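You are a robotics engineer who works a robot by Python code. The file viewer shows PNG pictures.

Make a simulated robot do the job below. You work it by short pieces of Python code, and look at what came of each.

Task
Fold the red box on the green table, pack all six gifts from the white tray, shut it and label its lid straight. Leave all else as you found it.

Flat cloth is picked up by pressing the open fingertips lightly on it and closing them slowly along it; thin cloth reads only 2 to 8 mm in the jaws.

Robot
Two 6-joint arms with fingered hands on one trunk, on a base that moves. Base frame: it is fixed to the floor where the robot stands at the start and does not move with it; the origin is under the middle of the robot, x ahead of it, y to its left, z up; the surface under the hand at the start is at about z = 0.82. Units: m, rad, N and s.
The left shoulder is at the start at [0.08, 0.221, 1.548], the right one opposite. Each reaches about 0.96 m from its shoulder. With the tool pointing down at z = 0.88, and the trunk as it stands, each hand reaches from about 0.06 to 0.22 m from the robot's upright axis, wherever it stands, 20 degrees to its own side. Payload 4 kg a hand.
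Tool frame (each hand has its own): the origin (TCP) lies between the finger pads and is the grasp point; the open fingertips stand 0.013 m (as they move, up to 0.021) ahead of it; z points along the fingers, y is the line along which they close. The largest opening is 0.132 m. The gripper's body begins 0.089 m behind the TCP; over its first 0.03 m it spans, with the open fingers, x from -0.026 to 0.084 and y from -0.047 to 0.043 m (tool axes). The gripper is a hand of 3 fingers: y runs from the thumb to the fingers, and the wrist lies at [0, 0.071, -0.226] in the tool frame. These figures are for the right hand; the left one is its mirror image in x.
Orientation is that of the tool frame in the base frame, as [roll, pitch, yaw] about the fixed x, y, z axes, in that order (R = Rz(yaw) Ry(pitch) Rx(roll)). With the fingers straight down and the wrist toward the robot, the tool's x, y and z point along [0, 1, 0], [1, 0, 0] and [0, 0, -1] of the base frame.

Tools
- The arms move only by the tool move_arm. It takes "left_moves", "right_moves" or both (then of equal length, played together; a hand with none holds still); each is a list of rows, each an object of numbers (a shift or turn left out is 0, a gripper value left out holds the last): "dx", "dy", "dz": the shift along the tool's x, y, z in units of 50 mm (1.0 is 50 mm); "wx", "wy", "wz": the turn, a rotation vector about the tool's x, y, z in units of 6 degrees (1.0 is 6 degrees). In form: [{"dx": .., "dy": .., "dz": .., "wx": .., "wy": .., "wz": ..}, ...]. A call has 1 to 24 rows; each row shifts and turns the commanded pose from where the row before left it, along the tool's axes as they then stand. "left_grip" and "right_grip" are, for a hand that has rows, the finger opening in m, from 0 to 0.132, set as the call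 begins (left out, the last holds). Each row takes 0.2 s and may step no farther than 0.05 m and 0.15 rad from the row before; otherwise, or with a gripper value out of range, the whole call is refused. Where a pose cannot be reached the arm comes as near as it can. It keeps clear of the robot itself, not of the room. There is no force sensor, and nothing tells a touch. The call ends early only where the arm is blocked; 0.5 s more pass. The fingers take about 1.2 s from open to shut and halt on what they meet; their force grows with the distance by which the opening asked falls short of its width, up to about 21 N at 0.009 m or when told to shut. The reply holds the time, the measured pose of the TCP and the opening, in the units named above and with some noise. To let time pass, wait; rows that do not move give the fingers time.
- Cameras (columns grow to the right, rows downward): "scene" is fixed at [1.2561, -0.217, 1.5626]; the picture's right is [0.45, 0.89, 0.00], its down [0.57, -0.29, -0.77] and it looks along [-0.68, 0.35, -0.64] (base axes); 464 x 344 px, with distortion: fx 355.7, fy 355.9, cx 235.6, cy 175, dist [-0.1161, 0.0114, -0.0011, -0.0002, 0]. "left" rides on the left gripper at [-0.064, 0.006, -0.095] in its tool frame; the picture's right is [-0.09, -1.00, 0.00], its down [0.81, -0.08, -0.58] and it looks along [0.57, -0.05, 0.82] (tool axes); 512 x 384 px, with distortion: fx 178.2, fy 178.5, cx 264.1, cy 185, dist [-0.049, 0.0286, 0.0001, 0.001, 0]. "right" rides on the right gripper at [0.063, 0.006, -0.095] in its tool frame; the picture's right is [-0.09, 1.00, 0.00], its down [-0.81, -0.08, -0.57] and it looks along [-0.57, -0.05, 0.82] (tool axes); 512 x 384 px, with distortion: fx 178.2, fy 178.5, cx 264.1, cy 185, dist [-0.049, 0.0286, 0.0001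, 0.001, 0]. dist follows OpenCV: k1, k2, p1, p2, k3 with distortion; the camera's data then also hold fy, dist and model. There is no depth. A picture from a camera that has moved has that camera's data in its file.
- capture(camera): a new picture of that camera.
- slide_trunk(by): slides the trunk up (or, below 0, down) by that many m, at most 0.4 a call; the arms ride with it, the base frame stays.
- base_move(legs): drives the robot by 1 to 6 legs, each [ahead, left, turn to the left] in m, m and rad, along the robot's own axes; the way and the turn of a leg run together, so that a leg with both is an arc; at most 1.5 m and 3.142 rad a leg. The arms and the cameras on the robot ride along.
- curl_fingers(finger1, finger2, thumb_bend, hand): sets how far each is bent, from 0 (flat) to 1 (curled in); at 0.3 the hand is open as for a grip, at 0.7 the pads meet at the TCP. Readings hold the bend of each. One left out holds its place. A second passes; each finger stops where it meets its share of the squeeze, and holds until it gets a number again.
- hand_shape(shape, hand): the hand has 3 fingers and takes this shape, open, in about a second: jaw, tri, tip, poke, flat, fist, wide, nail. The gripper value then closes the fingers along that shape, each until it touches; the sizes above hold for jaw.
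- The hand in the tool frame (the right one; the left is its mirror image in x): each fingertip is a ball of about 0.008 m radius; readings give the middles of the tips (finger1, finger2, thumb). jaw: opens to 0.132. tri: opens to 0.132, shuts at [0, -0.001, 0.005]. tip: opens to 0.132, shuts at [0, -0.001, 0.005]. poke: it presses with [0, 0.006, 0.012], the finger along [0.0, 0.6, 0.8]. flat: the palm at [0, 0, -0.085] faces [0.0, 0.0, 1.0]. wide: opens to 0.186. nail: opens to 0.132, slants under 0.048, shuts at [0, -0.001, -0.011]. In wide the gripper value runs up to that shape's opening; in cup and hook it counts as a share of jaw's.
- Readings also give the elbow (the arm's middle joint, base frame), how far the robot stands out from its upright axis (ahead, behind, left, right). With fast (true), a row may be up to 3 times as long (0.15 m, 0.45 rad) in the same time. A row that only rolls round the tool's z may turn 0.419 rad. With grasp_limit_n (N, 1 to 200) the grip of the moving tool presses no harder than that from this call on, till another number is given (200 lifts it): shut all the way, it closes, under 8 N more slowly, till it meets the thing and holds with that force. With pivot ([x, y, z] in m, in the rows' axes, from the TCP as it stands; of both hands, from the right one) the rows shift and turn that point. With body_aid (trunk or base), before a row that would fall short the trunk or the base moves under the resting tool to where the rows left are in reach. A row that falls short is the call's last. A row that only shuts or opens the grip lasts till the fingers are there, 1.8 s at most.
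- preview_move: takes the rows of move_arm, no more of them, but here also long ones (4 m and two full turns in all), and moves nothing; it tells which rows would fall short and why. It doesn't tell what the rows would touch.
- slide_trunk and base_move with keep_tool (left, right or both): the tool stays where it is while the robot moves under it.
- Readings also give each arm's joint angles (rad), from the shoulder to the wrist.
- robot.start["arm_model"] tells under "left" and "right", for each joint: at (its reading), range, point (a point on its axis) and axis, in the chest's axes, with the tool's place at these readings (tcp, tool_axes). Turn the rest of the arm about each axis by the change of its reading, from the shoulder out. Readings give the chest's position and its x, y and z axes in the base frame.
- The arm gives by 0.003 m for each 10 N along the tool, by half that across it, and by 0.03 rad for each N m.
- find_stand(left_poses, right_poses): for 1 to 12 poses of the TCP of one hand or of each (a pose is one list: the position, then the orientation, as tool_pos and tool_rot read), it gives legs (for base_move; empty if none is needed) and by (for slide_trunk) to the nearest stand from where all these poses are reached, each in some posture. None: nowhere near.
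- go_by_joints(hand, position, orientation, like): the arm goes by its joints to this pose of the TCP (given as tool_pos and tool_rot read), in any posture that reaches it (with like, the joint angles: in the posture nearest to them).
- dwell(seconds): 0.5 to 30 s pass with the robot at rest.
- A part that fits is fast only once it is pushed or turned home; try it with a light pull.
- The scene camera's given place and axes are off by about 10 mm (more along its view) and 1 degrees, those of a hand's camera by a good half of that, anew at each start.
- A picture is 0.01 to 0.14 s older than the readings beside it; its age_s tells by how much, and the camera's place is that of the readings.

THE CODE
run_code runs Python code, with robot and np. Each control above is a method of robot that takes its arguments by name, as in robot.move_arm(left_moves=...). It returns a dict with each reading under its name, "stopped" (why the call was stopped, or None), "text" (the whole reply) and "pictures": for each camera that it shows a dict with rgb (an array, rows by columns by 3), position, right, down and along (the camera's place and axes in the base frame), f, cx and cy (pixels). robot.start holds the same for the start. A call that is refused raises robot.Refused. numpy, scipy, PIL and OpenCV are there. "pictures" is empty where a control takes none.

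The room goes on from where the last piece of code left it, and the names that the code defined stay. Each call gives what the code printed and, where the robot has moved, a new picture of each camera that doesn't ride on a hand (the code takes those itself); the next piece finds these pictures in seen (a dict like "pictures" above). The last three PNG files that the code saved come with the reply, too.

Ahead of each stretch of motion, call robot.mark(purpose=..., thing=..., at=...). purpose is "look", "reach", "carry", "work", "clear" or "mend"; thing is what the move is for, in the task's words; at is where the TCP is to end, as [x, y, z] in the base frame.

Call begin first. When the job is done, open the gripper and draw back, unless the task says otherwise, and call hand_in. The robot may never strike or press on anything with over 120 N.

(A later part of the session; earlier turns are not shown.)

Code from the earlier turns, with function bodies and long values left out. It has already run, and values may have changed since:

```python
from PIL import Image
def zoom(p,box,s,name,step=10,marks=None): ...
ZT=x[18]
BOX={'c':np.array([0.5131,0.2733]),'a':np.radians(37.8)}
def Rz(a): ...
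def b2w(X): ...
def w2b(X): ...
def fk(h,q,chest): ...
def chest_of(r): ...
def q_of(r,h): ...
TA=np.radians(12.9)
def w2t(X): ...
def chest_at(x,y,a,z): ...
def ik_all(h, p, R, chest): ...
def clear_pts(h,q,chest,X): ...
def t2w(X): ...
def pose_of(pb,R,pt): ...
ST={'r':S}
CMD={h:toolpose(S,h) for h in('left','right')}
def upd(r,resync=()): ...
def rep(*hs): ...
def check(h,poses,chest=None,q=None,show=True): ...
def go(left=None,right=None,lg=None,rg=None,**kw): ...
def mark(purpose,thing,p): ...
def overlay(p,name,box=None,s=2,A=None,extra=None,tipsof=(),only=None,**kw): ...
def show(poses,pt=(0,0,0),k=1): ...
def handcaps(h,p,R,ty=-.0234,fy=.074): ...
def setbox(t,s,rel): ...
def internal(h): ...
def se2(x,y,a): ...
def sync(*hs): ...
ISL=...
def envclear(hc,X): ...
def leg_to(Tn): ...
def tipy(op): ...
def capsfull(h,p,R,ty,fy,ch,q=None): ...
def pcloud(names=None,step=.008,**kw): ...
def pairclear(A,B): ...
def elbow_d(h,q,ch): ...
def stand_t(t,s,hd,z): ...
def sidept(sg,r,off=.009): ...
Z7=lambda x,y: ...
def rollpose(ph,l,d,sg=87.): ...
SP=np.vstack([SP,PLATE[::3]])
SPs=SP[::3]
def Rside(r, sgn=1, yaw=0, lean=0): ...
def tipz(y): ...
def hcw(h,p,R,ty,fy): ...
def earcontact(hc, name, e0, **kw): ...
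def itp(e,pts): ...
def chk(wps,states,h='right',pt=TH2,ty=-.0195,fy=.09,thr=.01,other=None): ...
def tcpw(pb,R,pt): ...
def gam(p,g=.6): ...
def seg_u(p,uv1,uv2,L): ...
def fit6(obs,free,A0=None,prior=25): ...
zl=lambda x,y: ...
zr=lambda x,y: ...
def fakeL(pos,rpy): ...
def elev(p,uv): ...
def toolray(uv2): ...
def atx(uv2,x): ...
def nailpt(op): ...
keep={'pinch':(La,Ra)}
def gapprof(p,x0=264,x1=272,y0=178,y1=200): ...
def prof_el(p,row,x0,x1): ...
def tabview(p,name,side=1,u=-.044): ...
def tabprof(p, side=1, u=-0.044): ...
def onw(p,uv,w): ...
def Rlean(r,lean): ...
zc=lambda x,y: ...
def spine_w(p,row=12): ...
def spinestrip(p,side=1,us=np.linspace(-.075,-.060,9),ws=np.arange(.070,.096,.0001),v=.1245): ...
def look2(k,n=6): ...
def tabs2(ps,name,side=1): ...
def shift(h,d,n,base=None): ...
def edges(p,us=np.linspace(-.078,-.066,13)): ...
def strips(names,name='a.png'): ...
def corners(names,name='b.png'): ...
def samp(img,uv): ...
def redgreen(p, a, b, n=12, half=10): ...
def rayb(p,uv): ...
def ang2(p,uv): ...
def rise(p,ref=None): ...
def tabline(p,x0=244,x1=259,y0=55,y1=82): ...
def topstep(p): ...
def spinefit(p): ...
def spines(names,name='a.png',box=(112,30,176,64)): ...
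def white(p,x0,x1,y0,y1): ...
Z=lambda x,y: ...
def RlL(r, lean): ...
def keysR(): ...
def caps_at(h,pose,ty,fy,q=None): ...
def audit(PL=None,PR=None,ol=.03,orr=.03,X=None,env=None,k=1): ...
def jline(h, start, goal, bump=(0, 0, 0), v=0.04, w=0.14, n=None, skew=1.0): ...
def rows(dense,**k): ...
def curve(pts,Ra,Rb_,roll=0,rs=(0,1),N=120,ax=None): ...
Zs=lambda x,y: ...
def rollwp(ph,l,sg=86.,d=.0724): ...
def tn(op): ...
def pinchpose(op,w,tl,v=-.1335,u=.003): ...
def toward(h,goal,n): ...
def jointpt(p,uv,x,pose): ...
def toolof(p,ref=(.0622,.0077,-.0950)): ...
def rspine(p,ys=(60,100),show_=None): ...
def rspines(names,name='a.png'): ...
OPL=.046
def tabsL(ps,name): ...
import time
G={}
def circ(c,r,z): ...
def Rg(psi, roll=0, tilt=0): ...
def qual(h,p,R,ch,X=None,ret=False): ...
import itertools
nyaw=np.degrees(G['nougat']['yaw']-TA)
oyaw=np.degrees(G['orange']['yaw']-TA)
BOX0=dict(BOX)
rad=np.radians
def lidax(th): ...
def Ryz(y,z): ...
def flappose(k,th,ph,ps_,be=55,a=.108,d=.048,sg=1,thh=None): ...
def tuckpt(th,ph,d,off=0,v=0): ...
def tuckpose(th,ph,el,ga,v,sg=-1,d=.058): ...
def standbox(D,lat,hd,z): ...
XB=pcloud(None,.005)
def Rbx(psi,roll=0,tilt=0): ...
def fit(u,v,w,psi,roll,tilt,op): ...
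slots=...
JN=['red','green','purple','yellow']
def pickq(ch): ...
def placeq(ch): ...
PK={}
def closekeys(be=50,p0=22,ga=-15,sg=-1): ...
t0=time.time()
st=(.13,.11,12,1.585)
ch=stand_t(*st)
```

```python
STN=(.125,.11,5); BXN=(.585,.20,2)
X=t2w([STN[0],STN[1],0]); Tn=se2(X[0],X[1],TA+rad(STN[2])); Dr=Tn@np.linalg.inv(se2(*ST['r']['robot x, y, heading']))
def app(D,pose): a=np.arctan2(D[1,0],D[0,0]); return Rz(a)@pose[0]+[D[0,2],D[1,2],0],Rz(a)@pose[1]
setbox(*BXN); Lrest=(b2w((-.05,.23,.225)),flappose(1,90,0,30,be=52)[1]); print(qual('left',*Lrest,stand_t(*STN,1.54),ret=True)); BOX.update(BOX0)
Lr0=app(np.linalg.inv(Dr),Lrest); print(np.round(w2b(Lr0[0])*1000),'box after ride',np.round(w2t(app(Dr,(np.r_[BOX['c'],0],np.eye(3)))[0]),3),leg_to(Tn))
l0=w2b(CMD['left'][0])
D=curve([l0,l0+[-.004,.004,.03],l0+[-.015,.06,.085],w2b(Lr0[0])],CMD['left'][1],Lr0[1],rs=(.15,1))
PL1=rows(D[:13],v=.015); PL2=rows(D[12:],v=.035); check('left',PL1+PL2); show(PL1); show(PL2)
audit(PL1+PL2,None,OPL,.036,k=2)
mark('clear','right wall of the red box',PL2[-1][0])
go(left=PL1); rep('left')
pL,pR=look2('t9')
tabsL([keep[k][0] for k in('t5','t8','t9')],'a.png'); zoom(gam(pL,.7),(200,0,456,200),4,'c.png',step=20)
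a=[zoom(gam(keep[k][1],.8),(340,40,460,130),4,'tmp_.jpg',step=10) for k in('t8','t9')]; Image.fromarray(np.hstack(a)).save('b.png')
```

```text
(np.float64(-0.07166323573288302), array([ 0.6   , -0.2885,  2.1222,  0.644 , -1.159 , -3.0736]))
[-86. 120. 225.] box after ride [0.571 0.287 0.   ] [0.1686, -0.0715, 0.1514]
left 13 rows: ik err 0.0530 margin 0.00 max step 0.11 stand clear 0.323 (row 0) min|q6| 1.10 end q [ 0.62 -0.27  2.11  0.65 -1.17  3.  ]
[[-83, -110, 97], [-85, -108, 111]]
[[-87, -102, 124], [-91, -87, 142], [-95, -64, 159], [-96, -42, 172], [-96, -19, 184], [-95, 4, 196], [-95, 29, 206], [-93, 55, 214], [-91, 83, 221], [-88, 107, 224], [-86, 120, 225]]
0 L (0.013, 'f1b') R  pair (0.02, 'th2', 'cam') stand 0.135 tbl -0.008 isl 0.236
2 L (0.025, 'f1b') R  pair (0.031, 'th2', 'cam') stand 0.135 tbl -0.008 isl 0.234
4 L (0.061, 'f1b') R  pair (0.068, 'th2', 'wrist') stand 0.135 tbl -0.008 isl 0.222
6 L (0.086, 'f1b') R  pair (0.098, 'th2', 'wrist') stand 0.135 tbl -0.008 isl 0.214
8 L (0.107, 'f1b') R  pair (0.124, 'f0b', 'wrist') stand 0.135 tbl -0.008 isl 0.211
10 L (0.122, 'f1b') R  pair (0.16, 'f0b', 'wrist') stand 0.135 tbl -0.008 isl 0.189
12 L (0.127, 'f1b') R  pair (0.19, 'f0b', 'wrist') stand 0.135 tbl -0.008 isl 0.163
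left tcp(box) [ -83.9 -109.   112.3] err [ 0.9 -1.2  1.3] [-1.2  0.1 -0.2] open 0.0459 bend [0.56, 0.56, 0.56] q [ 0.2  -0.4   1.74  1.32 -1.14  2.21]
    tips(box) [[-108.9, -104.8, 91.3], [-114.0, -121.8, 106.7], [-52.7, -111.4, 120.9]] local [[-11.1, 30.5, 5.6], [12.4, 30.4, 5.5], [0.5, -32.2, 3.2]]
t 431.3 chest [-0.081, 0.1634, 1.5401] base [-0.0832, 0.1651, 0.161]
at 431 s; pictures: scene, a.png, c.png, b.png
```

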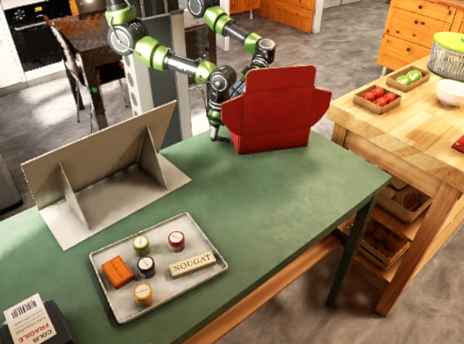

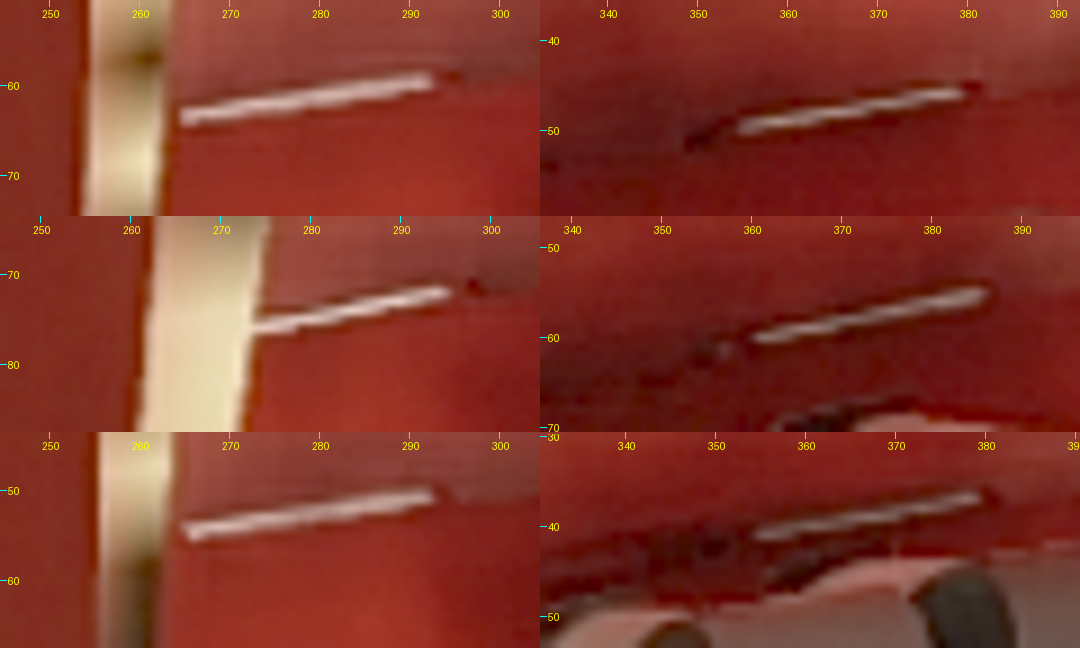

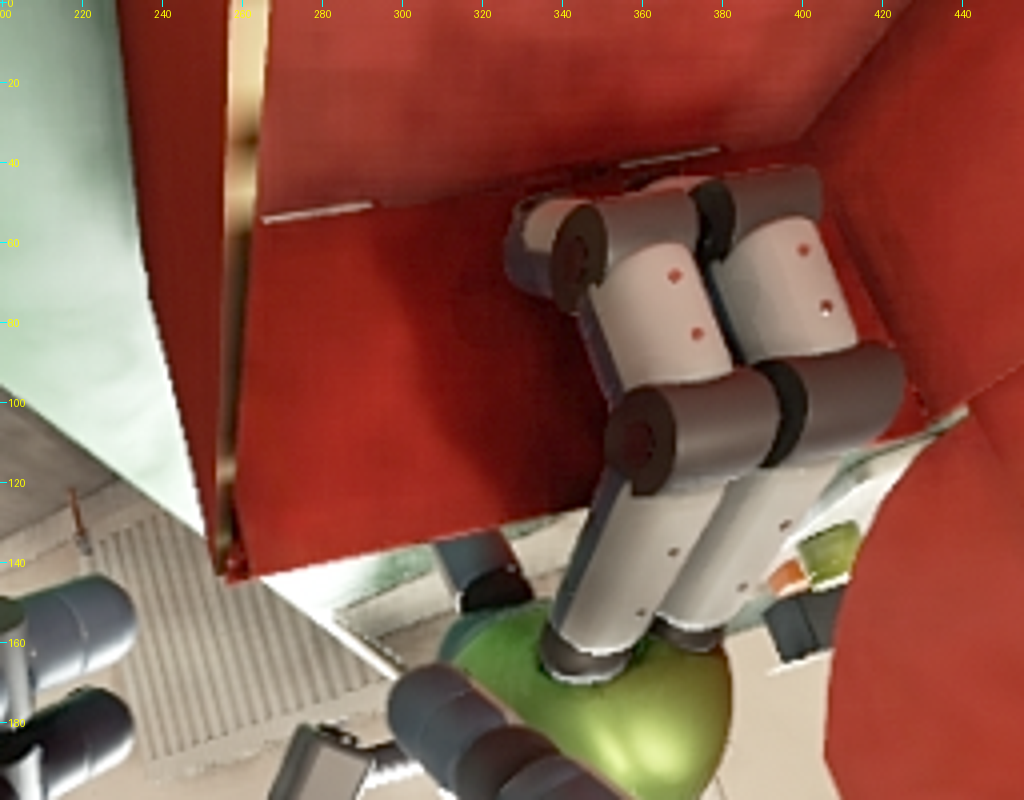

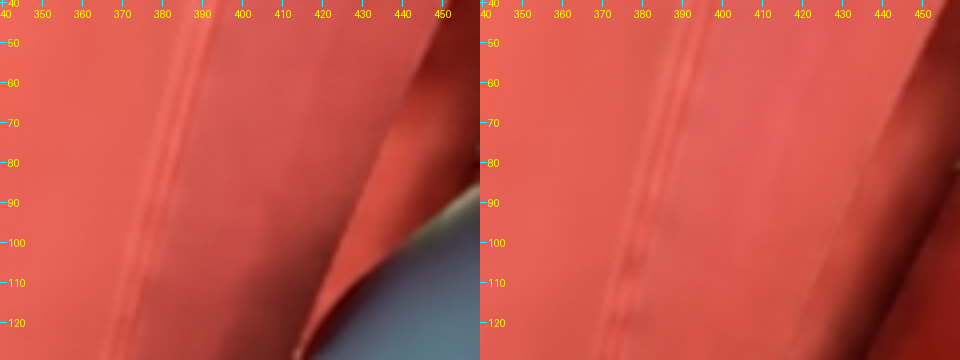

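```python
setbox(*BXN); ch=stand_t(*STN,1.585)
def pq(n,h,p,R,ch_=None):
    c=ch_ or ch; sol=ik_all(h,p,R,c)
    if not sol: print(n,'unreachable'); return
    q=sol[1]; print('%-22s'%str(n),np.round(q,2),'elb %.3f stand %.3f'%(elbow_d(h,q,c),clear_pts(h,q,c,SPs)))
for sg in(1,-1):
  for be in(35,55):
    print('sg',sg,'be',be)
    for k,h in((1,'left'),(-1,'right')):
        for s in((90,0,22),(90,95,75),(58,95,75)): pq((h,s),h,*flappose(k,*s,be=be,sg=sg))
print('picks')
for ro in(-10,10):
    pq(('nou',ro),'right',np.r_[G['nougat']['c'],ZT+.018],Rg(180+nyaw,ro)); pq(('  place',ro),'right',*pose_of((0,0,.017),Rbx(180,ro),(0,0,.0045)))
    for ps_ in(0,90,180,270): pq(('or',ps_,ro),'right',np.r_[G['orange']['c'],ZT+.018],Rg(ps_+oyaw,ro))
    for ps_ in(90,270): pq(('  place',ps_,ro),'right',*pose_of((-.042,0,.017),Rbx(ps_,ro),(0,0,.0045)))
for n,a in(('jL',(0,.08,180,0)),('jR',(0,-.08,180,0)),('jR',(0,-.08,180,20)),('bL',(.05,.036,90,-20)),('bR',(.05,-.036,90,-20)),('bL',(.05,.036,270,30))): pq((n,a[2:]),'right',*pose_of((*a[:2],.032),Rbx(*a[2:]),(0,0,.0045)))
for n in JN:
    for ps_,ro in((90,-20),(130,-20),(150,0),(200,0),(240,20),(270,30)): pq((n,ps_,ro),'right',np.r_[G[n]['c'],ZT+.036],Rg(ps_,ro))
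BOX.update(BOX0)
```

```text
sg 1 be 35
('left', (90, 0, 22))  [ 0.38  0.    1.48  1.04 -0.87  3.01] elb 0.240 stand 0.376
('left', (90, 95, 75)) [-0.32 -0.36  1.81 -1.06 -0.83 -0.69] elb 0.171 stand 0.275
('left', (58, 95, 75)) [-0.47 -0.34  1.23 -2.07 -1.09  0.67] elb 0.186 stand 0.265
('right', (90, 0, 22)) [ 0.11 -0.15  1.64  0.81 -0.57 -2.93] elb 0.190 stand 0.031
('right', (90, 95, 75)) [-0.72 -0.23  1.71 -1.12 -1.29 -0.45] elb 0.204 stand 0.089
('right', (58, 95, 75)) [-0.99 -0.15  1.08 -1.63 -1.55  0.49] elb 0.209 stand 0.078
sg 1 be 55
('left', (90, 0, 22))  [ 0.23 -0.01  1.66  0.5  -0.89 -2.98] elb 0.233 stand 0.371
('left', (90, 95, 75)) [-0.32 -0.23  1.88 -0.77 -1.17 -1.2 ] elb 0.181 stand 0.273
('left', (58, 95, 75)) [-0.51 -0.43  1.57 -1.6  -0.97 -0.01] elb 0.194 stand 0.269
('right', (90, 0, 22)) [-0.04 -0.11  1.76  0.13 -0.77 -2.48] elb 0.203 stand 0.068
('right', (90, 95, 75)) [-0.64 -0.12  1.77 -0.88 -1.49 -0.91] elb 0.204 stand 0.108
('right', (58, 95, 75)) [-0.96 -0.24  1.43 -1.37 -1.48 -0.01] elb 0.216 stand 0.089
sg -1 be 35
('left', (90, 0, 22))  [ 0.37  0.44  0.88  0.8  -2.14 -0.27] elb 0.393 stand 0.426
('left', (90, 95, 75)) [ 0.22 -0.26  1.73  1.13 -1.31  0.44] elb 0.151 stand 0.364
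('left', (58, 95, 75)) [ 0.36 -0.3   1.28  1.59 -1.29 -0.64] elb 0.133 stand 0.355
('right', (90, 0, 22)) [ 0.21  0.23  1.2   0.98 -2.    0.01] elb 0.318 stand 0.072
('right', (90, 95, 75)) [-0.21 -0.33  1.79  1.05 -0.84  0.7 ] elb 0.167 stand 0.010
('right', (58, 95, 75)) [-0.36 -0.36  1.32  2.25 -0.66 -0.93] elb 0.179 stand -0.029
sg -1 be 55
('left', (90, 0, 22))  [ 0.26  0.39  1.13  0.64 -2.19  0.04] elb 0.373 stand 0.398
('left', (90, 95, 75)) [ 0.13 -0.15  1.8   0.88 -1.5   0.9 ] elb 0.188 stand 0.368
('left', (58, 95, 75)) [ 0.26 -0.4   1.61  1.27 -1.14 -0.05] elb 0.112 stand 0.345
('right', (90, 0, 22)) [ 0.09  0.25  1.34  0.79 -2.06  0.33] elb 0.319 stand 0.089
('right', (90, 95, 75)) [-0.21 -0.2   1.84  0.77 -1.17  1.2 ] elb 0.185 stand 0.070
('right', (58, 95, 75)) [-0.39 -0.43  1.64  1.4  -0.45  0.16] elb 0.185 stand -0.022
picks
('nou', -10)           [ 0.44  0.31  0.82  0.43 -0.48  2.79] elb 0.352 stand 0.050
('  place', -10)       [-0.64  0.12  1.09 -0.55 -0.63 -2.04] elb 0.239 stand 0.079
('or', 0, -10) unreachable
('or', 90, -10)        [ 0.64  0.22  0.95 -0.73 -0.76 -1.65] elb 0.325 stand 0.017
('or', 180, -10)       [ 0.88  0.41  0.66  0.84 -0.85  1.88] elb 0.388 stand 0.025
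('or', 270, -10) unreachable
('  place', 90, -10)   [-0.84  0.38  0.72 -0.53 -1.6  -0.49] elb 0.273 stand 0.133
('  place', 270, -10)  [-0.48  0.25  0.92  0.79 -1.06  1.8 ] elb 0.281 stand 0.080
('nou', 10)            [ 0.27  0.31  0.82 -0.42 -0.47 -2.81] elb 0.347 stand 0.057
('  place', 10)        [-0.78  0.31  0.83 -0.8  -0.9  -1.94] elb 0.266 stand 0.116
('or', 0, 10) unreachable
('or', 90, 10)         [ 0.56  0.54  0.43 -0.88 -0.95 -1.6 ] elb 0.430 stand 0.098
('or', 180, 10)        [ 0.75  0.2   0.98  0.57 -0.6   2.01] elb 0.317 stand 0.004
('or', 270, 10) unreachable
('  place', 90, 10) unreachable
('  place', 270, 10)   [-0.59  0.04  1.19  0.67 -0.77  1.78] elb 0.226 stand 0.062
('jL', (180, 0))       [-0.83  0.39  0.76 -0.75 -0.82 -1.83] elb 0.277 stand 0.136
('jR', (180, 0))       [-0.56  0.03  1.27 -0.55 -0.77 -2.23] elb 0.225 stand 0.061
('jR', (180, 20))      [-0.71  0.2   1.01 -0.84 -1.02 -2.12] elb 0.248 stand 0.103
('bL', (90, -20)) unreachable
('bR', (90, -20))      [-0.71  0.41  0.69 -0.71 -1.47 -0.47] elb 0.298 stand 0.128
('bL', (270, 30))      [-0.64  0.17  0.99  0.65 -0.42  1.57] elb 0.248 stand 0.083
('red', 90, -20)       [ 0.26 -0.02  1.28 -0.8  -0.96 -1.24] elb 0.233 stand -0.001
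('red', 130, -20)      [ 0.47 -0.04  1.3  -0.15 -0.5  -2.43] elb 0.226 stand -0.012
('red', 150, 0)        [ 0.35  0.03  1.27 -0.28 -0.63 -2.71] elb 0.251 stand 0.009
('red', 200, 0)        [ 0.5   0.07  1.22  0.64 -0.85  2.05] elb 0.268 stand 0.010
('red', 240, 20)       [ 0.54 -0.01  1.26  0.81 -1.03  1.15] elb 0.240 stand -0.012
('red', 270, 30)       [ 0.67  0.06  1.13  0.87 -1.36  0.52] elb 0.265 stand -0.021
('green', 90, -20)     [ 0.53 -0.08  1.34 -0.73 -0.79 -1.48] elb 0.215 stand -0.022
('green', 130, -20)    [ 0.74 -0.05  1.3   0.24 -0.51 -2.96] elb 0.226 stand -0.028
('green', 150, 0)      [ 0.6  -0.01  1.31 -0.01 -0.6  -3.12] elb 0.240 stand -0.003
('green', 200, 0)      [ 0.74  0.07  1.21  0.7  -0.99  1.83] elb 0.270 stand -0.001
('green', 240, 20)     [ 0.8   0.01  1.25  0.82 -1.21  0.97] elb 0.246 stand -0.027
('green', 270, 30)     [ 0.91  0.11  1.07  0.8  -1.51  0.36] elb 0.282 stand -0.035
('purple', 90, -20)    [ 0.51  0.12  1.11 -0.75 -0.78 -1.43] elb 0.288 stand 0.012
('purple', 130, -20)   [ 0.69  0.15  1.07  0.18 -0.46 -2.87] elb 0.299 stand 0.005
('purple', 150, 0)     [ 0.57  0.2   1.05 -0.05 -0.55 -3.06] elb 0.315 stand 0.032
('purple', 200, 0)     [ 0.69  0.29  0.93  0.73 -0.91  1.82] elb 0.348 stand 0.039
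('purple', 240, 20)    [ 0.74  0.21  1.    0.84 -1.13  0.97] elb 0.319 stand 0.011
('purple', 270, 30)    [ 0.84  0.33  0.76  0.84 -1.4   0.34] elb 0.361 stand 0.011
('yellow', 90, -20)    [ 0.54  0.38  0.74 -0.83 -0.68 -1.34] elb 0.379 stand 0.065
('yellow', 130, -20)   [ 0.69  0.43  0.66  0.25 -0.33 -2.95] elb 0.395 stand 0.060
('yellow', 150, 0)     [ 0.59  0.49  0.6  -0.04 -0.39 -3.09] elb 0.415 stand 0.092
('yellow', 200, 0) unreachable
('yellow', 240, 20)    [ 0.73  0.54  0.47  0.92 -1.    0.8 ] elb 0.430 stand 0.077
('yellow', 270, 30) unreachable
at 431 s; pictures: none, as the robot has not moved
```

```python
def q2(h,p,R,ch,lo=-2.9,hi=.9):
    w,q=qual(h,p,R,ch,ret=True)
    if q is None: return -1
    return w if lo<q[5]<hi else -1
def pickq(ch):
    o={}
    o['nou']=max(q2('right',np.r_[G['nougat']['c'],ZT+.018],Rg(180+nyaw,ro),ch) for ro in(5,12))
    o['or']=max(q2('right',np.r_[G['orange']['c'],ZT+.018],Rg(90+oyaw,ro),ch) for ro in(0,10))
    for n,ro in(('red',5),('green',8),('purple',-12),('yellow',-15)): o[n]=max(q2('right',np.r_[G[n]['c'],ZT+.036],Rg(ps_,ro),ch) for ps_ in(70,90,110))
    return o
def placeq(ch):
    f=lambda u,v,w,psi,ro: q2('right',*pose_of((u,v,w),Rbx(psi,ro),(0,0,.0045)),ch); o={}
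    o['nou']=f(.003,.038,.017,180,10); o['or']=f(.003,-.06,.017,180,10); o['bL']=f(.053,.04,.032,90,-15); o['bR']=f(.053,-.03,.032,90,-12); o['fL']=f(-.044,.04,.032,90,5); o['fR']=f(-.044,-.03,.032,90,8)
    return o
t0=time.time(); PK={}
for st in itertools.product((.12,.15,.18),(.0,.05,.1),(5,15,25),(1.585,)):
    if np.hypot(st[0]-.28,st[1]-.43)>.35: PK[st]=pickq(stand_t(*st))
good=sorted(PK,key=lambda s:-min(PK[s].values()))[:8]
for st in good: print(st,{k:round(float(v),2) for k,v in PK[st].items()})
out=[]
for st in good:
    ch=stand_t(*st)
    for bp in itertools.product((.56,.6),(.14,.19),(0,12)):
        setbox(*bp); o=placeq(ch); out.append((round(float(min(min(o.values()),min(PK[st].values()))),2),st,bp,{k:round(float(v),2) for k,v in o.items()}))
for o in sorted(out,key=lambda x:-x[0])[:25]: print(o)
BOX.update(BOX0); print(time.time()-t0)
```

```text
(0.12, 0.05, 5, 1.585) {'nou': 0.47, 'or': 0.45, 'red': 0.47, 'green': 0.39, 'purple': 0.33, 'yellow': 0.58}
(0.12, 0.1, 5, 1.585) {'nou': 0.31, 'or': 0.37, 'red': 0.54, 'green': 0.45, 'purple': 0.39, 'yellow': 0.52}
(0.12, 0.0, 5, 1.585) {'nou': 0.47, 'or': 0.51, 'red': 0.44, 'green': 0.34, 'purple': 0.29, 'yellow': 0.51}
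(0.12, 0.05, 15, 1.585) {'nou': 0.34, 'or': 0.52, 'red': 0.46, 'green': 0.32, 'purple': 0.27, 'yellow': 0.62}
(0.15, 0.05, 5, 1.585) {'nou': 0.36, 'or': 0.49, 'red': 0.43, 'green': 0.31, 'purple': 0.26, 'yellow': 0.63}
(0.12, 0.0, 15, 1.585) {'nou': 0.35, 'or': 0.42, 'red': 0.39, 'green': 0.3, 'purple': 0.25, 'yellow': 0.6}
(0.15, 0.1, 5, 1.585) {'nou': 0.24, 'or': 0.51, 'red': 0.5, 'green': 0.38, 'purple': 0.33, 'yellow': 0.6}
(0.15, 0.05, 15, 1.585) {'nou': 0.28, 'or': 0.44, 'red': 0.41, 'green': 0.28, 'purple': 0.24, 'yellow': 0.59}
(0.3, (0.12, 0.1, 5, 1.585), (0.56, 0.14, 12), {'nou': 0.82, 'or': 0.4, 'bL': 0.51, 'bR': 0.55, 'fL': 0.3, 'fR': 0.3})
(0.25, (0.15, 0.05, 5, 1.585), (0.56, 0.14, 12), {'nou': 0.71, 'or': 0.25, 'bL': 0.3, 'bR': 0.5, 'fL': 0.31, 'fR': 0.26})
(0.24, (0.12, 0.05, 15, 1.585), (0.56, 0.14, 12), {'nou': 0.8, 'or': 0.26, 'bL': 0.5, 'bR': 0.48, 'fL': 0.27, 'fR': 0.24})
(0.24, (0.15, 0.1, 5, 1.585), (0.56, 0.14, 12), {'nou': 0.83, 'or': 0.33, 'bL': 0.49, 'bR': 0.5, 'fL': 0.25, 'fR': 0.25})
(0.24, (0.15, 0.1, 5, 1.585), (0.56, 0.19, 12), {'nou': 0.71, 'or': 0.58, 'bL': 0.3, 'bR': 0.5, 'fL': 0.31, 'fR': 0.26})
(0.24, (0.15, 0.1, 5, 1.585), (0.6, 0.14, 0), {'nou': 0.69, 'or': 0.42, 'bL': 0.24, 'bR': 0.47, 'fL': 0.3, 'fR': 0.24})
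(0.24, (0.15, 0.1, 5, 1.585), (0.6, 0.14, 12), {'nou': 0.79, 'or': 0.36, 'bL': 0.45, 'bR': 0.57, 'fL': 0.32, 'fR': 0.31})
(0.23, (0.12, 0.05, 15, 1.585), (0.6, 0.14, 12), {'nou': 0.7, 'or': 0.3, 'bL': 0.23, 'bR': 0.56, 'fL': 0.35, 'fR': 0.31})
(0.23, (0.15, 0.05, 15, 1.585), (0.6, 0.14, 12), {'nou': 0.73, 'or': 0.23, 'bL': 0.45, 'bR': 0.5, 'fL': 0.29, 'fR': 0.26})
(0.22, (0.12, 0.1, 5, 1.585), (0.56, 0.14, 0), {'nou': 0.72, 'or': 0.47, 'bL': 0.34, 'bR': 0.45, 'fL': 0.28, 'fR': 0.22})
(0.2, (0.12, 0.1, 5, 1.585), (0.6, 0.14, 12), {'nou': 0.7, 'or': 0.43, 'bL': 0.2, 'bR': 0.51, 'fL': 0.39, 'fR': 0.37})
(0.2, (0.15, 0.05, 15, 1.585), (0.56, 0.14, 12), {'nou': 0.69, 'or': 0.2, 'bL': 0.44, 'bR': 0.43, 'fL': 0.22, 'fR': 0.2})
(0.19, (0.15, 0.05, 15, 1.585), (0.56, 0.19, 12), {'nou': 0.67, 'or': 0.45, 'bL': 0.19, 'bR': 0.44, 'fL': 0.3, 'fR': 0.22})
(0.19, (0.15, 0.05, 15, 1.585), (0.6, 0.14, 0), {'nou': 0.68, 'or': 0.29, 'bL': 0.26, 'bR': 0.4, 'fL': 0.27, 'fR': 0.19})
(0.18, (0.12, 0.05, 15, 1.585), (0.56, 0.14, 0), {'nou': 0.71, 'or': 0.33, 'bL': 0.34, 'bR': 0.38, 'fL': 0.25, 'fR': 0.18})
(0.18, (0.15, 0.1, 5, 1.585), (0.56, 0.14, 0), {'nou': 0.81, 'or': 0.4, 'bL': 0.43, 'bR': 0.39, 'fL': 0.22, 'fR': 0.18})
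(0.13, (0.15, 0.05, 15, 1.585), (0.56, 0.14, 0), {'nou': 0.75, 'or': 0.26, 'bL': 0.38, 'bR': 0.33, 'fL': 0.19, 'fR': 0.13})
(-1.0, (0.12, 0.05, 5, 1.585), (0.56, 0.14, 0), {'nou': 0.47, 'or': 0.4, 'bL': -1.0, 'bR': 0.43, 'fL': -1.0, 'fR': 0.26})
(-1.0, (0.12, 0.05, 5, 1.585), (0.56, 0.14, 12), {'nou': 0.62, 'or': 0.32, 'bL': -1.0, 'bR': 0.49, 'fL': 0.33, 'fR': 0.32})
(-1.0, (0.12, 0.05, 5, 1.585), (0.56, 0.19, 0), {'nou': -1.0, 'or': 0.71, 'bL': -1.0, 'bR': -1.0, 'fL': -1.0, 'fR': 0.07})
(-1.0, (0.12, 0.05, 5, 1.585), (0.56, 0.19, 12), {'nou': 0.26, 'or': 0.63, 'bL': -1.0, 'bR': -1.0, 'fL': -1.0, 'fR': 0.27})
(-1.0, (0.12, 0.05, 5, 1.585), (0.6, 0.14, 0), {'nou': 0.18, 'or': 0.46, 'bL': -1.0, 'bR': -1.0, 'fL': -1.0, 'fR': 0.28})
(-1.0, (0.12, 0.05, 5, 1.585), (0.6, 0.14, 12), {'nou': 0.45, 'or': 0.39, 'bL': -1.0, 'bR': 0.01, 'fL': -1.0, 'fR': 0.38})
(-1.0, (0.12, 0.05, 5, 1.585), (0.6, 0.19, 0), {'nou': -1.0, 'or': 0.56, 'bL': -1.0, 'bR': -1.0, 'fL': -1.0, 'fR': -1.0})
(-1.0, (0.12, 0.05, 5, 1.585), (0.6, 0.19, 12), {'nou': -1.0, 'or': 0.6, 'bL': -1.0, 'bR': -1.0, 'fL': -1.0, 'fR': -1.0})
4.221286058425903
at 431 s; pictures: none, as the robot has not moved
```

```python
for stn,bp in[((.135,.105,6),(.575,.16,9)),((.135,.105,6),(.565,.175,9))]:
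    setbox(*bp); ch=stand_t(*stn,1.585); print(stn,bp,{k:round(float(v),2) for k,v in {**pickq(ch),**{'p'+k:v for k,v in placeq(ch).items()}}.items()})
    for s in((90,0,22),(90,50,50),(90,95,75),(58,95,75)): pq(('R',s),'right',*flappose(-1,*s,be=55,sg=1))
    for s in((90,0,25),(90,50,50),(90,95,75),(58,95,75)): pq(('L+',s),'left',*flappose(1,*s,be=55,sg=1))
    for s in((90,0,30),(90,50,55),(90,95,80),(58,95,80)): pq(('L-',s),'left',*flappose(1,*s,be=35,sg=-1))
    for h,ga,sg,v in(('right',-30,1,-.04),('right',30,1,-.04),('right',-30,-1,-.04),('left',30,-1,.04),('left',50,-1,.06),('left',30,1,.04)):
        for s in((90,0,70),(90,50,40),(90,105,5)): pq(('T',h[0],ga,sg,s[1]),h,*tuckpose(*s,ga,v,sg))
BOX.update(BOX0)
```

```text
(0.135, 0.105, 6) (0.575, 0.16, 9) {'nou': 0.24, 'or': 0.4, 'red': 0.53, 'green': 0.41, 'purple': 0.36, 'yellow': 0.56, 'pnou': 0.76, 'por': 0.49, 'pbL': 0.4, 'pbR': 0.52, 'pfL': 0.3, 'pfR': 0.27}
('R', (90, 0, 22))     [ 0.08 -0.1   1.75  0.37 -0.83 -2.8 ] elb 0.207 stand 0.069
('R', (90, 50, 50))    [-0.18 -0.28  1.91 -0.42 -0.83 -1.76] elb 0.171 stand 0.069
('R', (90, 95, 75))    [-0.53 -0.23  1.87 -0.84 -1.32 -1.05] elb 0.195 stand 0.091
('R', (58, 95, 75))    [-0.83 -0.38  1.54 -1.46 -1.26 -0.01] elb 0.228 stand 0.043
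('L+', (90, 0, 25))    [ 0.11 -0.18  1.83  0.25 -0.78 -2.63] elb 0.179 stand 0.380
('L+', (90, 50, 50))   [-0.17 -0.33  1.95 -0.51 -0.86 -1.64] elb 0.160 stand 0.310
('L+', (90, 95, 75))   [-0.52 -0.25  1.89 -0.86 -1.39 -0.98] elb 0.190 stand 0.222
('L+', (58, 95, 75))   [-0.89 -0.38  1.54 -1.4  -1.41  0.01] elb 0.229 stand 0.204
('L-', (90, 0, 30))    [ 0.36  0.13  1.33  0.99 -2.03  0.03] elb 0.286 stand 0.378
('L-', (90, 50, 55))   [ 0.32 -0.21  1.69  1.11 -1.63  0.29] elb 0.164 stand 0.376
('L-', (90, 95, 80))   [-0.04 -0.42  1.85  1.1  -0.89  0.62] elb 0.139 stand 0.297
('L-', (58, 95, 80))   [-0.11 -0.44  1.34  2.14 -0.83 -0.87] elb 0.147 stand 0.281
('T', 'r', -30, 1, 0)  [-0.22 -0.12  2.02  0.34 -0.79 -2.96] elb 0.201 stand 0.113
('T', 'r', -30, 1, 50) [-0.3  -0.42  1.95  2.22 -0.18  1.25] elb 0.174 stand 0.043
('T', 'r', -30, 1, 105) [-0.32 -0.26  1.26  2.95 -1.22  0.25] elb 0.181 stand -0.030
('T', 'r', 30, 1, 0)   [-0.77  0.15  1.72 -1.04 -1.33 -2.56] elb 0.233 stand 0.100
('T', 'r', 30, 1, 50)  [-0.98 -0.06  1.64 -1.64 -1.32 -1.89] elb 0.204 stand 0.123
('T', 'r', 30, 1, 105) [-1.02  0.12  0.85 -2.16 -1.82 -1.07] elb 0.210 stand 0.110
('T', 'r', -30, -1, 0) [-0.17  0.25  1.73  0.58 -2.26  0.16] elb 0.306 stand 0.091
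('T', 'r', -30, -1, 50) [-0.23 -0.17  2.06  0.37 -1.71 -0.11] elb 0.191 stand 0.116
('T', 'r', -30, -1, 105) [-0.31 -0.41  1.83  0.36 -0.67 -0.44] elb 0.174 stand 0.001
('T', 'l', 30, -1, 0)  [-0.12  0.2   1.79  0.6  -2.25  0.23] elb 0.292 stand 0.336
('T', 'l', 30, -1, 50) [-0.21 -0.22  2.11  0.35 -1.68 -0.04] elb 0.179 stand 0.269
('T', 'l', 30, -1, 105) [-0.34 -0.45  1.85  0.22 -0.62 -0.24] elb 0.175 stand 0.225
('T', 'l', 50, -1, 0)  [ 0.06  0.2   1.65  0.83 -2.23 -0.07] elb 0.300 stand 0.353
('T', 'l', 50, -1, 50) [ 0.07 -0.15  1.95  0.65 -1.8  -0.5 ] elb 0.187 stand 0.321
('T', 'l', 50, -1, 105) [ 0.07 -0.36  1.77  0.77 -1.02 -1.15] elb 0.137 stand 0.286
('T', 'l', 30, 1, 0)   [-0.2  -0.17  2.07  0.24 -0.77 -2.85] elb 0.187 stand 0.352
('T', 'l', 30, 1, 50)  [-0.32 -0.46  1.97  3.01 -0.13  0.46] elb 0.174 stand 0.275
('T', 'l', 30, 1, 105) [-0.36 -0.3   1.28  3.07 -1.21  0.12] elb 0.178 stand 0.259
(0.135, 0.105, 6) (0.565, 0.175, 9) {'nou': 0.24, 'or': 0.4, 'red': 0.53, 'green': 0.41, 'purple': 0.36, 'yellow': 0.56, 'pnou': 0.73, 'por': 0.57, 'pbL': 0.34, 'pbR': 0.5, 'pfL': 0.3, 'pfR': 0.26}
('R', (90, 0, 22))     [ 0.04 -0.12  1.77  0.33 -0.81 -2.74] elb 0.200 stand 0.070
('R', (90, 50, 50))    [-0.24 -0.29  1.92 -0.48 -0.86 -1.68] elb 0.174 stand 0.071
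('R', (90, 95, 75))    [-0.59 -0.22  1.87 -0.85 -1.37 -1.01] elb 0.198 stand 0.097
('R', (58, 95, 75))    [-0.92 -0.37  1.53 -1.43 -1.34 -0.01] elb 0.233 stand 0.051
('L+', (90, 0, 25))    [ 0.17 -0.19  1.84  0.3  -0.8  -2.71] elb 0.174 stand 0.380
('L+', (90, 50, 50))   [-0.11 -0.36  1.98 -0.46 -0.83 -1.7 ] elb 0.152 stand 0.323
('L+', (90, 95, 75))   [-0.49 -0.29  1.92 -0.86 -1.36 -1.  ] elb 0.187 stand 0.234
('L+', (58, 95, 75))   [-0.87 -0.42  1.56 -1.41 -1.39  0.02] elb 0.234 stand 0.221
('L-', (90, 0, 30))    [ 0.4   0.12  1.33  0.97 -2.06  0.01] elb 0.285 stand 0.381
('L-', (90, 50, 55))   [ 0.38 -0.22  1.7   1.1  -1.68  0.27] elb 0.161 stand 0.373
('L-', (90, 95, 80))   [ 0.03 -0.44  1.87  1.12 -0.95  0.57] elb 0.128 stand 0.310
('L-', (58, 95, 80))   [ 0.02 -0.45  1.35  2.02 -0.93 -0.82] elb 0.129 stand 0.296
('T', 'r', -30, 1, 0)  [-0.27 -0.13  2.04  0.28 -0.77 -2.89] elb 0.199 stand 0.115
('T', 'r', -30, 1, 50) [-0.38 -0.43  1.95  2.63 -0.13  0.84] elb 0.183 stand 0.059
('T', 'r', -30, 1, 105) [-0.41 -0.27  1.26  3.03 -1.21  0.17] elb 0.186 stand -0.017
('T', 'r', 30, 1, 0)   [-0.81  0.16  1.7  -1.05 -1.36 -2.54] elb 0.232 stand 0.101
('T', 'r', 30, 1, 50)  [-1.02 -0.04  1.62 -1.64 -1.36 -1.89] elb 0.203 stand 0.121
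('T', 'r', 30, 1, 105) [-1.06  0.16  0.81 -2.13 -1.86 -1.08] elb 0.209 stand 0.114
('T', 'r', -30, -1, 0) [-0.21  0.24  1.74  0.59 -2.25  0.2 ] elb 0.299 stand 0.091
('T', 'r', -30, -1, 50) [-0.29 -0.18  2.07  0.36 -1.69 -0.06] elb 0.191 stand 0.119
('T', 'r', -30, -1, 105) [-0.39 -0.42  1.83  0.27 -0.64 -0.32] elb 0.184 stand 0.008
('T', 'l', 30, -1, 0)  [-0.09  0.18  1.83  0.6  -2.27  0.2 ] elb 0.286 stand 0.340
('T', 'l', 30, -1, 50) [-0.16 -0.25  2.13  0.36 -1.69 -0.08] elb 0.171 stand 0.278
('T', 'l', 30, -1, 105) [-0.27 -0.48  1.87  0.3  -0.62 -0.35] elb 0.168 stand 0.237
('T', 'l', 50, -1, 0)  [ 0.1   0.18  1.68  0.82 -2.26 -0.1 ] elb 0.296 stand 0.357
('T', 'l', 50, -1, 50) [ 0.12 -0.17  1.97  0.65 -1.83 -0.55] elb 0.181 stand 0.332
('T', 'l', 50, -1, 105) [ 0.15 -0.37  1.79  0.79 -1.07 -1.21] elb 0.127 stand 0.299
('T', 'l', 30, 1, 0)   [-0.15 -0.2   2.1   0.3  -0.78 -2.92] elb 0.180 stand 0.364
('T', 'l', 30, 1, 50)  [-0.26 -0.49  1.99  2.62 -0.16  0.85] elb 0.167 stand 0.290
('T', 'l', 30, 1, 105) [-0.29 -0.33  1.3   3.02 -1.22  0.18] elb 0.171 stand 0.273
at 431 s; pictures: none, as the robot has not moved
```

```python
STN=(.135,.105,6); BXN=(.57,.165,9)
Xs=t2w([STN[0],STN[1],0]); Tn=se2(Xs[0],Xs[1],TA+rad(STN[2])); Tc=se2(*ST['r']['robot x, y, heading']); Dr=Tn@np.linalg.inv(Tc)
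setbox(*BXN); Lrest=(b2w((-.02,.24,.215)),flappose(1,90,0,45,be=42,sg=-1)[1]); pq('rest','left',*Lrest,stand_t(*STN,1.54)); BOX.update(BOX0)
Lr0=app(np.linalg.inv(Dr),Lrest); print(np.round(w2b(Lr0[0])*1000),'box after ride',np.round(w2t(app(Dr,(np.r_[BOX['c'],0],np.eye(3)))[0]),3),leg_to(Tn))
l0=w2b(CMD['left'][0])
for roll in(-120,-140):
    D=curve([l0,l0+[-.012,.02,.04],l0+[-.025,.11,.09],w2b(Lr0[0])],CMD['left'][1],Lr0[1],roll=roll,rs=(.1,1))
    PL2=rows(D,v=.035,w=.145); check('left',PL2)
show(PL2); audit(PL2,None,OPL,.036,k=2)
leg=leg_to(Tn); qR=q_of(ST['r'],'right'); qL=ik_all('left',*Lr0,chest_of(ST['r']))[1]
for f in(0,.33,.66,1):
    T=Tc@se2(leg[0]*f,leg[1]*f,leg[2]*f); c=chest_at(T[0,2],T[1,2],np.arctan2(T[1,0],T[0,0]),1.54); print(f,'R stand %.3f'%clear_pts('right',qR,c,SP),'L isl %.3f'%clear_pts('left',qL,c,ISL),'leg %.3f'%np.linalg.norm(w2t([T[0,2],T[1,2],0])[:2]-[.28,.43]))
print([l for l in ST['r']['text'].split('\n') if 'out' in l or 'ahead' in l])
```

```text
rest                   [ 0.67 -0.17  1.91  1.02 -2.23  0.31] elb 0.177 stand 0.353
[-94.  85. 215.] box after ride [0.578 0.29  0.   ] [0.1779, -0.0782, 0.1689]
left 32 rows: ik err 0.7111 margin 0.00 max step 0.15 stand clear 0.335 (row 0) min|q6| 1.16 end q [ 1.09  0.18  0.84  0.44 -1.96  3.  ]
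left 32 rows: ik err 0.7110 margin 0.00 max step 0.15 stand clear 0.335 (row 0) min|q6| 1.16 end q [ 1.09  0.18  0.84  0.44 -1.96  3.  ]
[[-89, -103, 125], [-93, -97, 137], [-94, -94, 143], [-96, -90, 148], [-97, -86, 153], [-98, -82, 157], [-100, -77, 162], [-101, -72, 166], [-102, -66, 170], [-103, -60, 174], [-105, -54, 178], [-106, -47, 181], [-107, -40, 185], [-107, -33, 188], [-108, -27, 191], [-109, -20, 194], [-109, -13, 196], [-110, -6, 199], [-110, 1, 201], [-110, 7, 202], [-109, 14, 204], [-109, 20, 206], [-108, 27, 207], [-107, 34, 209], [-106, 41, 210], [-104, 48, 211], [-103, 55, 212], [-101, 62, 213], [-99, 69, 214], [-97, 76, 215], [-95, 82, 215], [-94, 85, 215]]
0 L (0.027, 'f1b') R  pair (0.031, 'th2', 'cam') stand 0.135 tbl -0.008 isl 0.235
2 L (0.049, 'f1b') R  pair (0.047, 'th2', 'cam') stand 0.135 tbl -0.008 isl 0.228
4 L (0.059, 'cam') R  pair (0.058, 'th2', 'cam') stand 0.135 tbl -0.008 isl 0.226
6 L (0.065, 'cam') R  pair (0.069, 'th2', 'cam') stand 0.135 tbl -0.008 isl 0.215
8 L (0.064, 'th1') R  pair (0.075, 'f0b', 'wrist') stand 0.135 tbl -0.008 isl 0.201
10 L (0.053, 'th1') R  pair (0.076, 'f0b', 'wrist') stand 0.135 tbl -0.008 isl 0.193
12 L (0.048, 'th1') R  pair (0.082, 'f0b', 'wrist') stand 0.135 tbl -0.008 isl 0.19
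14 L (0.05, 'th1') R  pair (0.091, 'f0b', 'wrist') stand 0.135 tbl -0.008 isl 0.186
16 L (0.059, 'th1') R  pair (0.103, 'f1b', 'wrist') stand 0.135 tbl -0.008 isl 0.181
18 L (0.072, 'th1') R  pair (0.112, 'f1b', 'wrist') stand 0.135 tbl -0.008 isl 0.175
20 L (0.087, 'th1') R  pair (0.124, 'f1b', 'wrist') stand 0.135 tbl -0.008 isl 0.172
22 L (0.096, 'th2') R  pair (0.136, 'th2', 'wrist') stand 0.135 tbl -0.008 isl 0.171
24 L (0.104, 'th2') R  pair (0.142, 'th2', 'wrist') stand 0.135 tbl -0.008 isl 0.173
26 L (0.111, 'th2') R  pair (0.147, 'th2', 'wrist') stand 0.135 tbl -0.008 isl 0.177
28 L (0.117, 'th2') R  pair (0.154, 'th2', 'wrist') stand 0.135 tbl -0.008 isl 0.183
30 L (0.114, 'f0b') R  pair (0.16, 'th2', 'wrist') stand 0.135 tbl -0.008 isl 0.176
31 L (0.113, 'f0b') R  pair (0.162, 'th2', 'wrist') stand 0.135 tbl -0.008 isl 0.174
0 R stand 0.127 L isl 0.229 leg 0.410
0.33 R stand 0.117 L isl 0.208 leg 0.387
0.66 R stand 0.076 L isl 0.192 leg 0.374
1 R stand 0.033 L isl 0.184 leg 0.372
["left joints allow a turn about the tool's z of: [1.396, -0.524]", 'stands out: [0.46, 0.29, 0.325, 0.32]']
at 431 s; pictures: none, as the robot has not moved
```

```python
setbox(*BXN); ch=stand_t(*STN,1.585)
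def tuckpose2(th,ph,el,ga,yw,v,sg=-1,d=.055):
    # yw: extra yaw of the hand about the vertical (wrist toward the robot)
    p,R=tuckpose(th,ph,el,ga,v,sg,d); pt=w2b(p+R@[0,0,.0045]); return pose_of(pt,Rz(rad(yw))@R,(0,0,.0045))
for ga,yw,e0 in((30,0,55),(60,15,62),(75,20,68)):
    for s in((90,0,e0),(90,50,40),(90,105,5)): pq(('T',ga,yw,s[1]),'left',*tuckpose2(*s,ga,yw if s[1]==0 else yw*.5*(s[1]<90),.07))
for be,ps_ in((25,60),(30,70),(20,45),(35,80)):
    pq(('rest',be,ps_),'left',b2w((-.02,.24,.27)),flappose(1,90,0,ps_,be=be,sg=-1)[1])
BOX.update(BOX0)
qR=ik_all('right',*CMD['right'],(chest_of(ST['r'])[0]+[0,0,.045],chest_of(ST['r'])[1]))[1]; print(np.round(qR,2))
for f in(0,.33,.66,1):
    T=Tc@se2(leg[0]*f,leg[1]*f,leg[2]*f); c=chest_at(T[0,2],T[1,2],np.arctan2(T[1,0],T[0,0]),1.585); print(f,'R stand %.3f'%clear_pts('right',qR,c,SP))
```

```text
('T', 30, 0, 0)        [-0.06  0.03  1.97  0.47 -2.07 -0.  ] elb 0.242 stand 0.347
('T', 30, 0, 50)       [-0.09 -0.24  2.12  0.38 -1.71 -0.15] elb 0.169 stand 0.296
('T', 30, 0, 105)      [-0.16 -0.48  1.87  0.41 -0.66 -0.52] elb 0.152 stand 0.258
('T', 60, 15, 0)       [ 0.15  0.03  1.78  0.91 -2.   -0.15] elb 0.245 stand 0.362
('T', 60, 15, 50)      [ 0.17 -0.16  1.89  0.75 -1.8  -0.61] elb 0.184 stand 0.339
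('T', 60, 15, 105)     [ 0.21 -0.26  1.7   0.84 -1.26 -1.37] elb 0.151 stand 0.322
('T', 75, 20, 0)       [ 0.22  0.05  1.59  1.12 -2.   -0.27] elb 0.255 stand 0.365
('T', 75, 20, 50)      [ 0.23 -0.07  1.7   0.89 -1.88 -0.83] elb 0.213 stand 0.361
('T', 75, 20, 105)     [ 0.26 -0.11  1.54  0.86 -1.49 -1.57] elb 0.200 stand 0.354
('rest', 25, 60)       [ 0.81 -0.33  1.91  1.21 -2.01  0.15] elb 0.119 stand 0.348
('rest', 30, 70)       [ 0.77 -0.42  2.03  1.17 -1.83  0.29] elb 0.085 stand 0.349
('rest', 20, 45)       [ 0.81 -0.18  1.73  1.22 -2.23 -0.  ] elb 0.175 stand 0.362
('rest', 35, 80)       [ 0.69 -0.5   2.13  1.12 -1.63  0.46] elb 0.056 stand 0.363
[-0.59  0.11  1.12 -0.12 -1.41 -0.55]
0 R stand 0.127
0.33 R stand 0.121
0.66 R stand 0.083
1 R stand 0.051
at 431 s; pictures: none, as the robot has not moved
```

```python
setbox(*BXN); ch=stand_t(*STN,1.585); XN=pcloud(None,.012)
RB=[capsfull('right',*pose_of((u,.044,w),Rbx(90,ro),(0,0,.0045)),-.036,.036,ch)[0] for u,w,ro in((.053,.032,-15),(-.044,.032,5),(-.044,.13,5),(.053,.13,-15))]
out=[]
for q in itertools.product((.3,.45,.6),(-.15,0,.15),(1.6,1.8,2.),(0,.4,.8),(-1.75,-1.45),(-.2,.4,1.)):
    q=np.array(q); p,R,pts,axs=fk('left',q,ch); c=p+R@[-.064,.006,-.095]; d=(b2w((0,0,.03))-c)@R; dist=np.linalg.norm(d); d/=dist
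    al=d@[.57,-.05,.82]; dn=np.degrees(np.arctan2(d@[.81,-.08,-.58],al)); rt=np.degrees(np.arctan2(d@[-.09,-1,0],al))
    if al<.6 or not(-33<dn<-8) or abs(rt)>35: continue
    hc=handcaps('left',p,R,-.03,.03); hc['fore']=(pts[2],pts[4],.047); cl=min(pairclear(hc,B)[0] for B in RB); cb=w2b(c)
    out.append((round(cl,3),envclear(hc,XN)[0],round(elbow_d('left',q,ch),2),q.tolist(),np.round(w2b(p)*1000).tolist(),np.round(cb*1000).tolist(),round(dn),round(rt)))
for o in sorted([o for o in out if o[0]>.04 and o[1]>.04 and o[2]>.13],key=lambda o:np.hypot(*o[5][:2])/o[5][2])[:25]: print(o)
BOX.update(BOX0)
```

```text
at 431 s; pictures: none, as the robot has not moved
```

```python
print(len(out))
for o in sorted(out,key=lambda o:-min(o[0],o[1]))[:20]: print(o)
setbox(*BXN)
for q in([.45,0,1.8,.4,-1.6,.3],[.6,0,1.8,.4,-1.6,1.],[.6,0,1.8,.4,-1.5,2.],[.6,0,1.8,.6,-1.3,2.5]):
    q=np.array(q); p,R,pts,axs=fk('left',q,ch); c=p+R@[-.064,.006,-.095]; d=(b2w((0,0,.03))-c)@R; d/=np.linalg.norm(d); al=d@[.57,-.05,.82]
    hc=handcaps('left',p,R,-.03,.03); hc['fore']=(pts[2],pts[4],.047)
    print(q,np.round(w2b(p)*1000),np.round(w2b(c)*1000),'z',np.round(R[:,2]@Rz(BOX['a']),2),'dn,rt',np.degrees([np.arctan2(d@[.81,-.08,-.58],al),np.arctan2(d@[-.09,-1,0],al)]).round(),min(pairclear(hc,B) for B in RB),envclear(hc,XN))
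BOX.update(BOX0)
```

```text
1
(-0.026, 0.005, np.float64(0.19), [0.3, -0.15, 1.6, 0.8, -1.75, -0.2], [32.0, 138.0, 158.0], [-15.0, 154.0, 262.0], -16, 30)
[ 0.45  0.    1.8   0.4  -1.6   0.3 ] [143. 365. 242.] [108. 306. 333.] z [ 0.75  0.17 -0.64] dn,rt [-33.  84.] (0.123, 'fore', 'wrist') (0.133, 'th1')
[ 0.6  0.   1.8  0.4 -1.6  1. ] [ 64. 459. 215.] [ 90. 421. 320.] z [ 0.35  0.44 -0.83] dn,rt [50. 73.] (0.155, 'fore', 'wrist') (0.201, 'th1')
[ 0.6  0.   1.8  0.4 -1.5  2. ] [  8. 431. 198.] [ 50. 468. 298.] z [-0.11  0.2  -0.97] dn,rt [35. 29.] (0.155, 'fore', 'wrist') (0.202, 'th1')
[ 0.6  0.   1.8  0.6 -1.3  2.5] [ 53. 371. 214.] [ 54. 452. 296.] z [ 0.03 -0.19 -0.98] dn,rt [14. -5.] (0.155, 'fore', 'wrist') (0.175, 'th2')
at 431 s; pictures: none, as the robot has not moved
```

```python
qrest=np.array([.52,-.02,1.85,.6,-1.28,2.5]); chn=chest_of(ST['r']); pr,Rr,_,_=fk('left',qrest,chn); print(np.round(w2b(pr)*1000))
l0=w2b(CMD['left'][0])
D=curve([l0,l0+[-.012,.025,.035],l0+[-.02,.14,.07],w2b(pr)],CMD['left'][1],Rr,rs=(.05,1))
PL2=rows(D,v=.045,w=.14); check('left',PL2); show(PL2); audit(PL2,None,.06,.036,k=2)
for f in(0,.5,1):
    T=Tc@se2(leg[0]*f,leg[1]*f,leg[2]*f); c=chest_at(T[0,2],T[1,2],np.arctan2(T[1,0],T[0,0]),1.585); print(f,'L isl %.3f'%clear_pts('left',qrest,c,ISL),np.round(w2t(fk('left',qrest,c)[0]),3))
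gp=pinchpose(.0125,.021,28,v=-.1335); print(np.round(w2b(gp[0])*1000,1),np.round(w2b(CMD['right'][0])*1000,1),internal('right'))
```

```text
[-60. 207. 183.]
left 10 rows: ik err 0.0000 margin 0.50 max step 0.12 stand clear 0.338 (row 0) min|q6| 1.18 end q [ 0.52 -0.02  1.85  0.6  -1.28  2.5 ]
[[-90, -99, 126], [-98, -76, 150], [-102, -40, 167], [-104, -1, 177], [-105, 39, 181], [-101, 80, 182], [-92, 119, 182], [-80, 158, 183], [-67, 190, 183], [-60, 207, 183]]
0 L (0.033, 'f1b') R  pair (0.035, 'th2', 'cam') stand 0.135 tbl -0.008 isl 0.233
2 L (0.073, 'f1b') R  pair (0.078, 'th2', 'wrist') stand 0.135 tbl -0.008 isl 0.213
4 L (0.09, 'f1b') R  pair (0.145, 'th2', 'wrist') stand 0.135 tbl -0.008 isl 0.187
6 L (0.089, 'f1b') R  pair (0.221, 'f0b', 'wrist') stand 0.135 tbl -0.008 isl 0.151
8 L (0.082, 'th1') R  pair (0.259, 'fore', 'wrist') stand 0.135 tbl -0.008 isl 0.099
9 L (0.081, 'th1') R  pair (0.257, 'fore', 'wrist') stand 0.135 tbl -0.008 isl 0.092
0 L isl 0.178 [0.464 0.504 1.045]
0.5 L isl 0.160 [0.521 0.501 1.045]
1 L isl 0.156 [0.575 0.495 1.045]
[   3.  -114.2   17.1] [   3.  -115.5   15.6] [-0.      0.0005  0.0001]
at 431 s; pictures: scene
```

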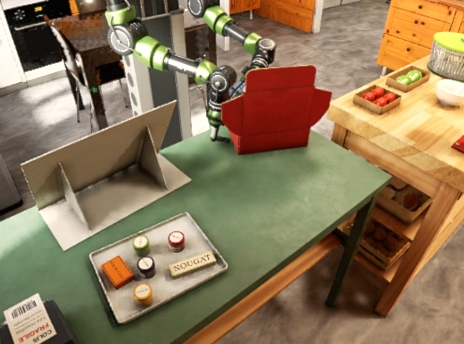

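```python
mark('reach','right wall of the red box, to slide it nearer the tray',gp[0])
go(left=PL2,right=toward('right',gp,3),lg=.09,rg=0.); rep()
r=robot.slide_trunk(by=.045,keep_tool='right'); upd(r,resync=('left',)); sync(); rep()
pL,pR=look2('u0',3); overlay(gam(pL,.7),'a.png',s=2); overlay(gam(pR,.7),'b.png',s=2,only=['sR','iR','iL'])
```

```text
left tcp(box) [-96.  -86.6 142.5] err [ -36.5 -293.2  -40.1] [-29.8 -15.6 -18.8] open 0.0888 bend [0.43, 0.43, 0.43] q [ 0.29 -0.44  1.88  1.23 -1.21  2.3 ]
    tips(box) [[-141.6, -81.8, 116.2], [-147.5, -100.0, 130.2], [-44.4, -88.2, 156.2]] local [[-11.7, 51.3, 4.9], [12.0, 53.0, 5.2], [0.2, -53.3, 3.5]]
right tcp(box) [   3.8 -113.    17.7] err [0.8 1.1 0.6] [-0.   0.2 -0.2] open 0.0154 bend [0.71, 0.71, 0.5] q [-0.59  0.05  1.34 -0.11 -1.57 -0.56]
    tips(box) [[-7.5, -104.3, 34.5], [16.1, -105.5, 34.5], [4.1, -133.7, 20.2]] local [[11.3, 15.5, -10.7], [-12.3, 14.6, -11.3], [-0.4, -17.1, -11.9]]
t 432.3 chest [-0.0811, 0.1633, 1.5401] base [-0.0832, 0.1651, 0.161]
left tcp(box) [-94.4 -84.7 187. ] err [0.8 0.8 0.3] [0. 0. 0.] open 0.0889 bend [0.43, 0.43, 0.43] q [ 0.28 -0.44  1.89  1.22 -1.22  2.31]
    tips(box) [[-139.9, -79.7, 160.7], [-145.9, -97.9, 174.7], [-42.8, -86.3, 200.7]] local [[-11.7, 51.3, 4.9], [12.0, 53.0, 5.2], [0.2, -53.3, 3.5]]
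right tcp(box) [   4.1 -113.1   17.4] err [1.1 0.3 0.1] [-0.2  0.3 -0.1] open 0.0086 bend [0.74, 0.74, 0.54] q [-0.59  0.1   1.15 -0.11 -1.43 -0.55]
    tips(box) [[-7.6, -109.5, 32.2], [16.1, -110.4, 31.4], [4.1, -129.9, 24.9]] local [[11.8, 10.1, -11.3], [-11.9, 9.0, -11.2], [0.0, -11.3, -14.4]]
t 433.9 chest [-0.0813, 0.1629, 1.5817] base [-0.0832, 0.1651, 0.161]
at 434 s; pictures: scene, a.png, b.png
```

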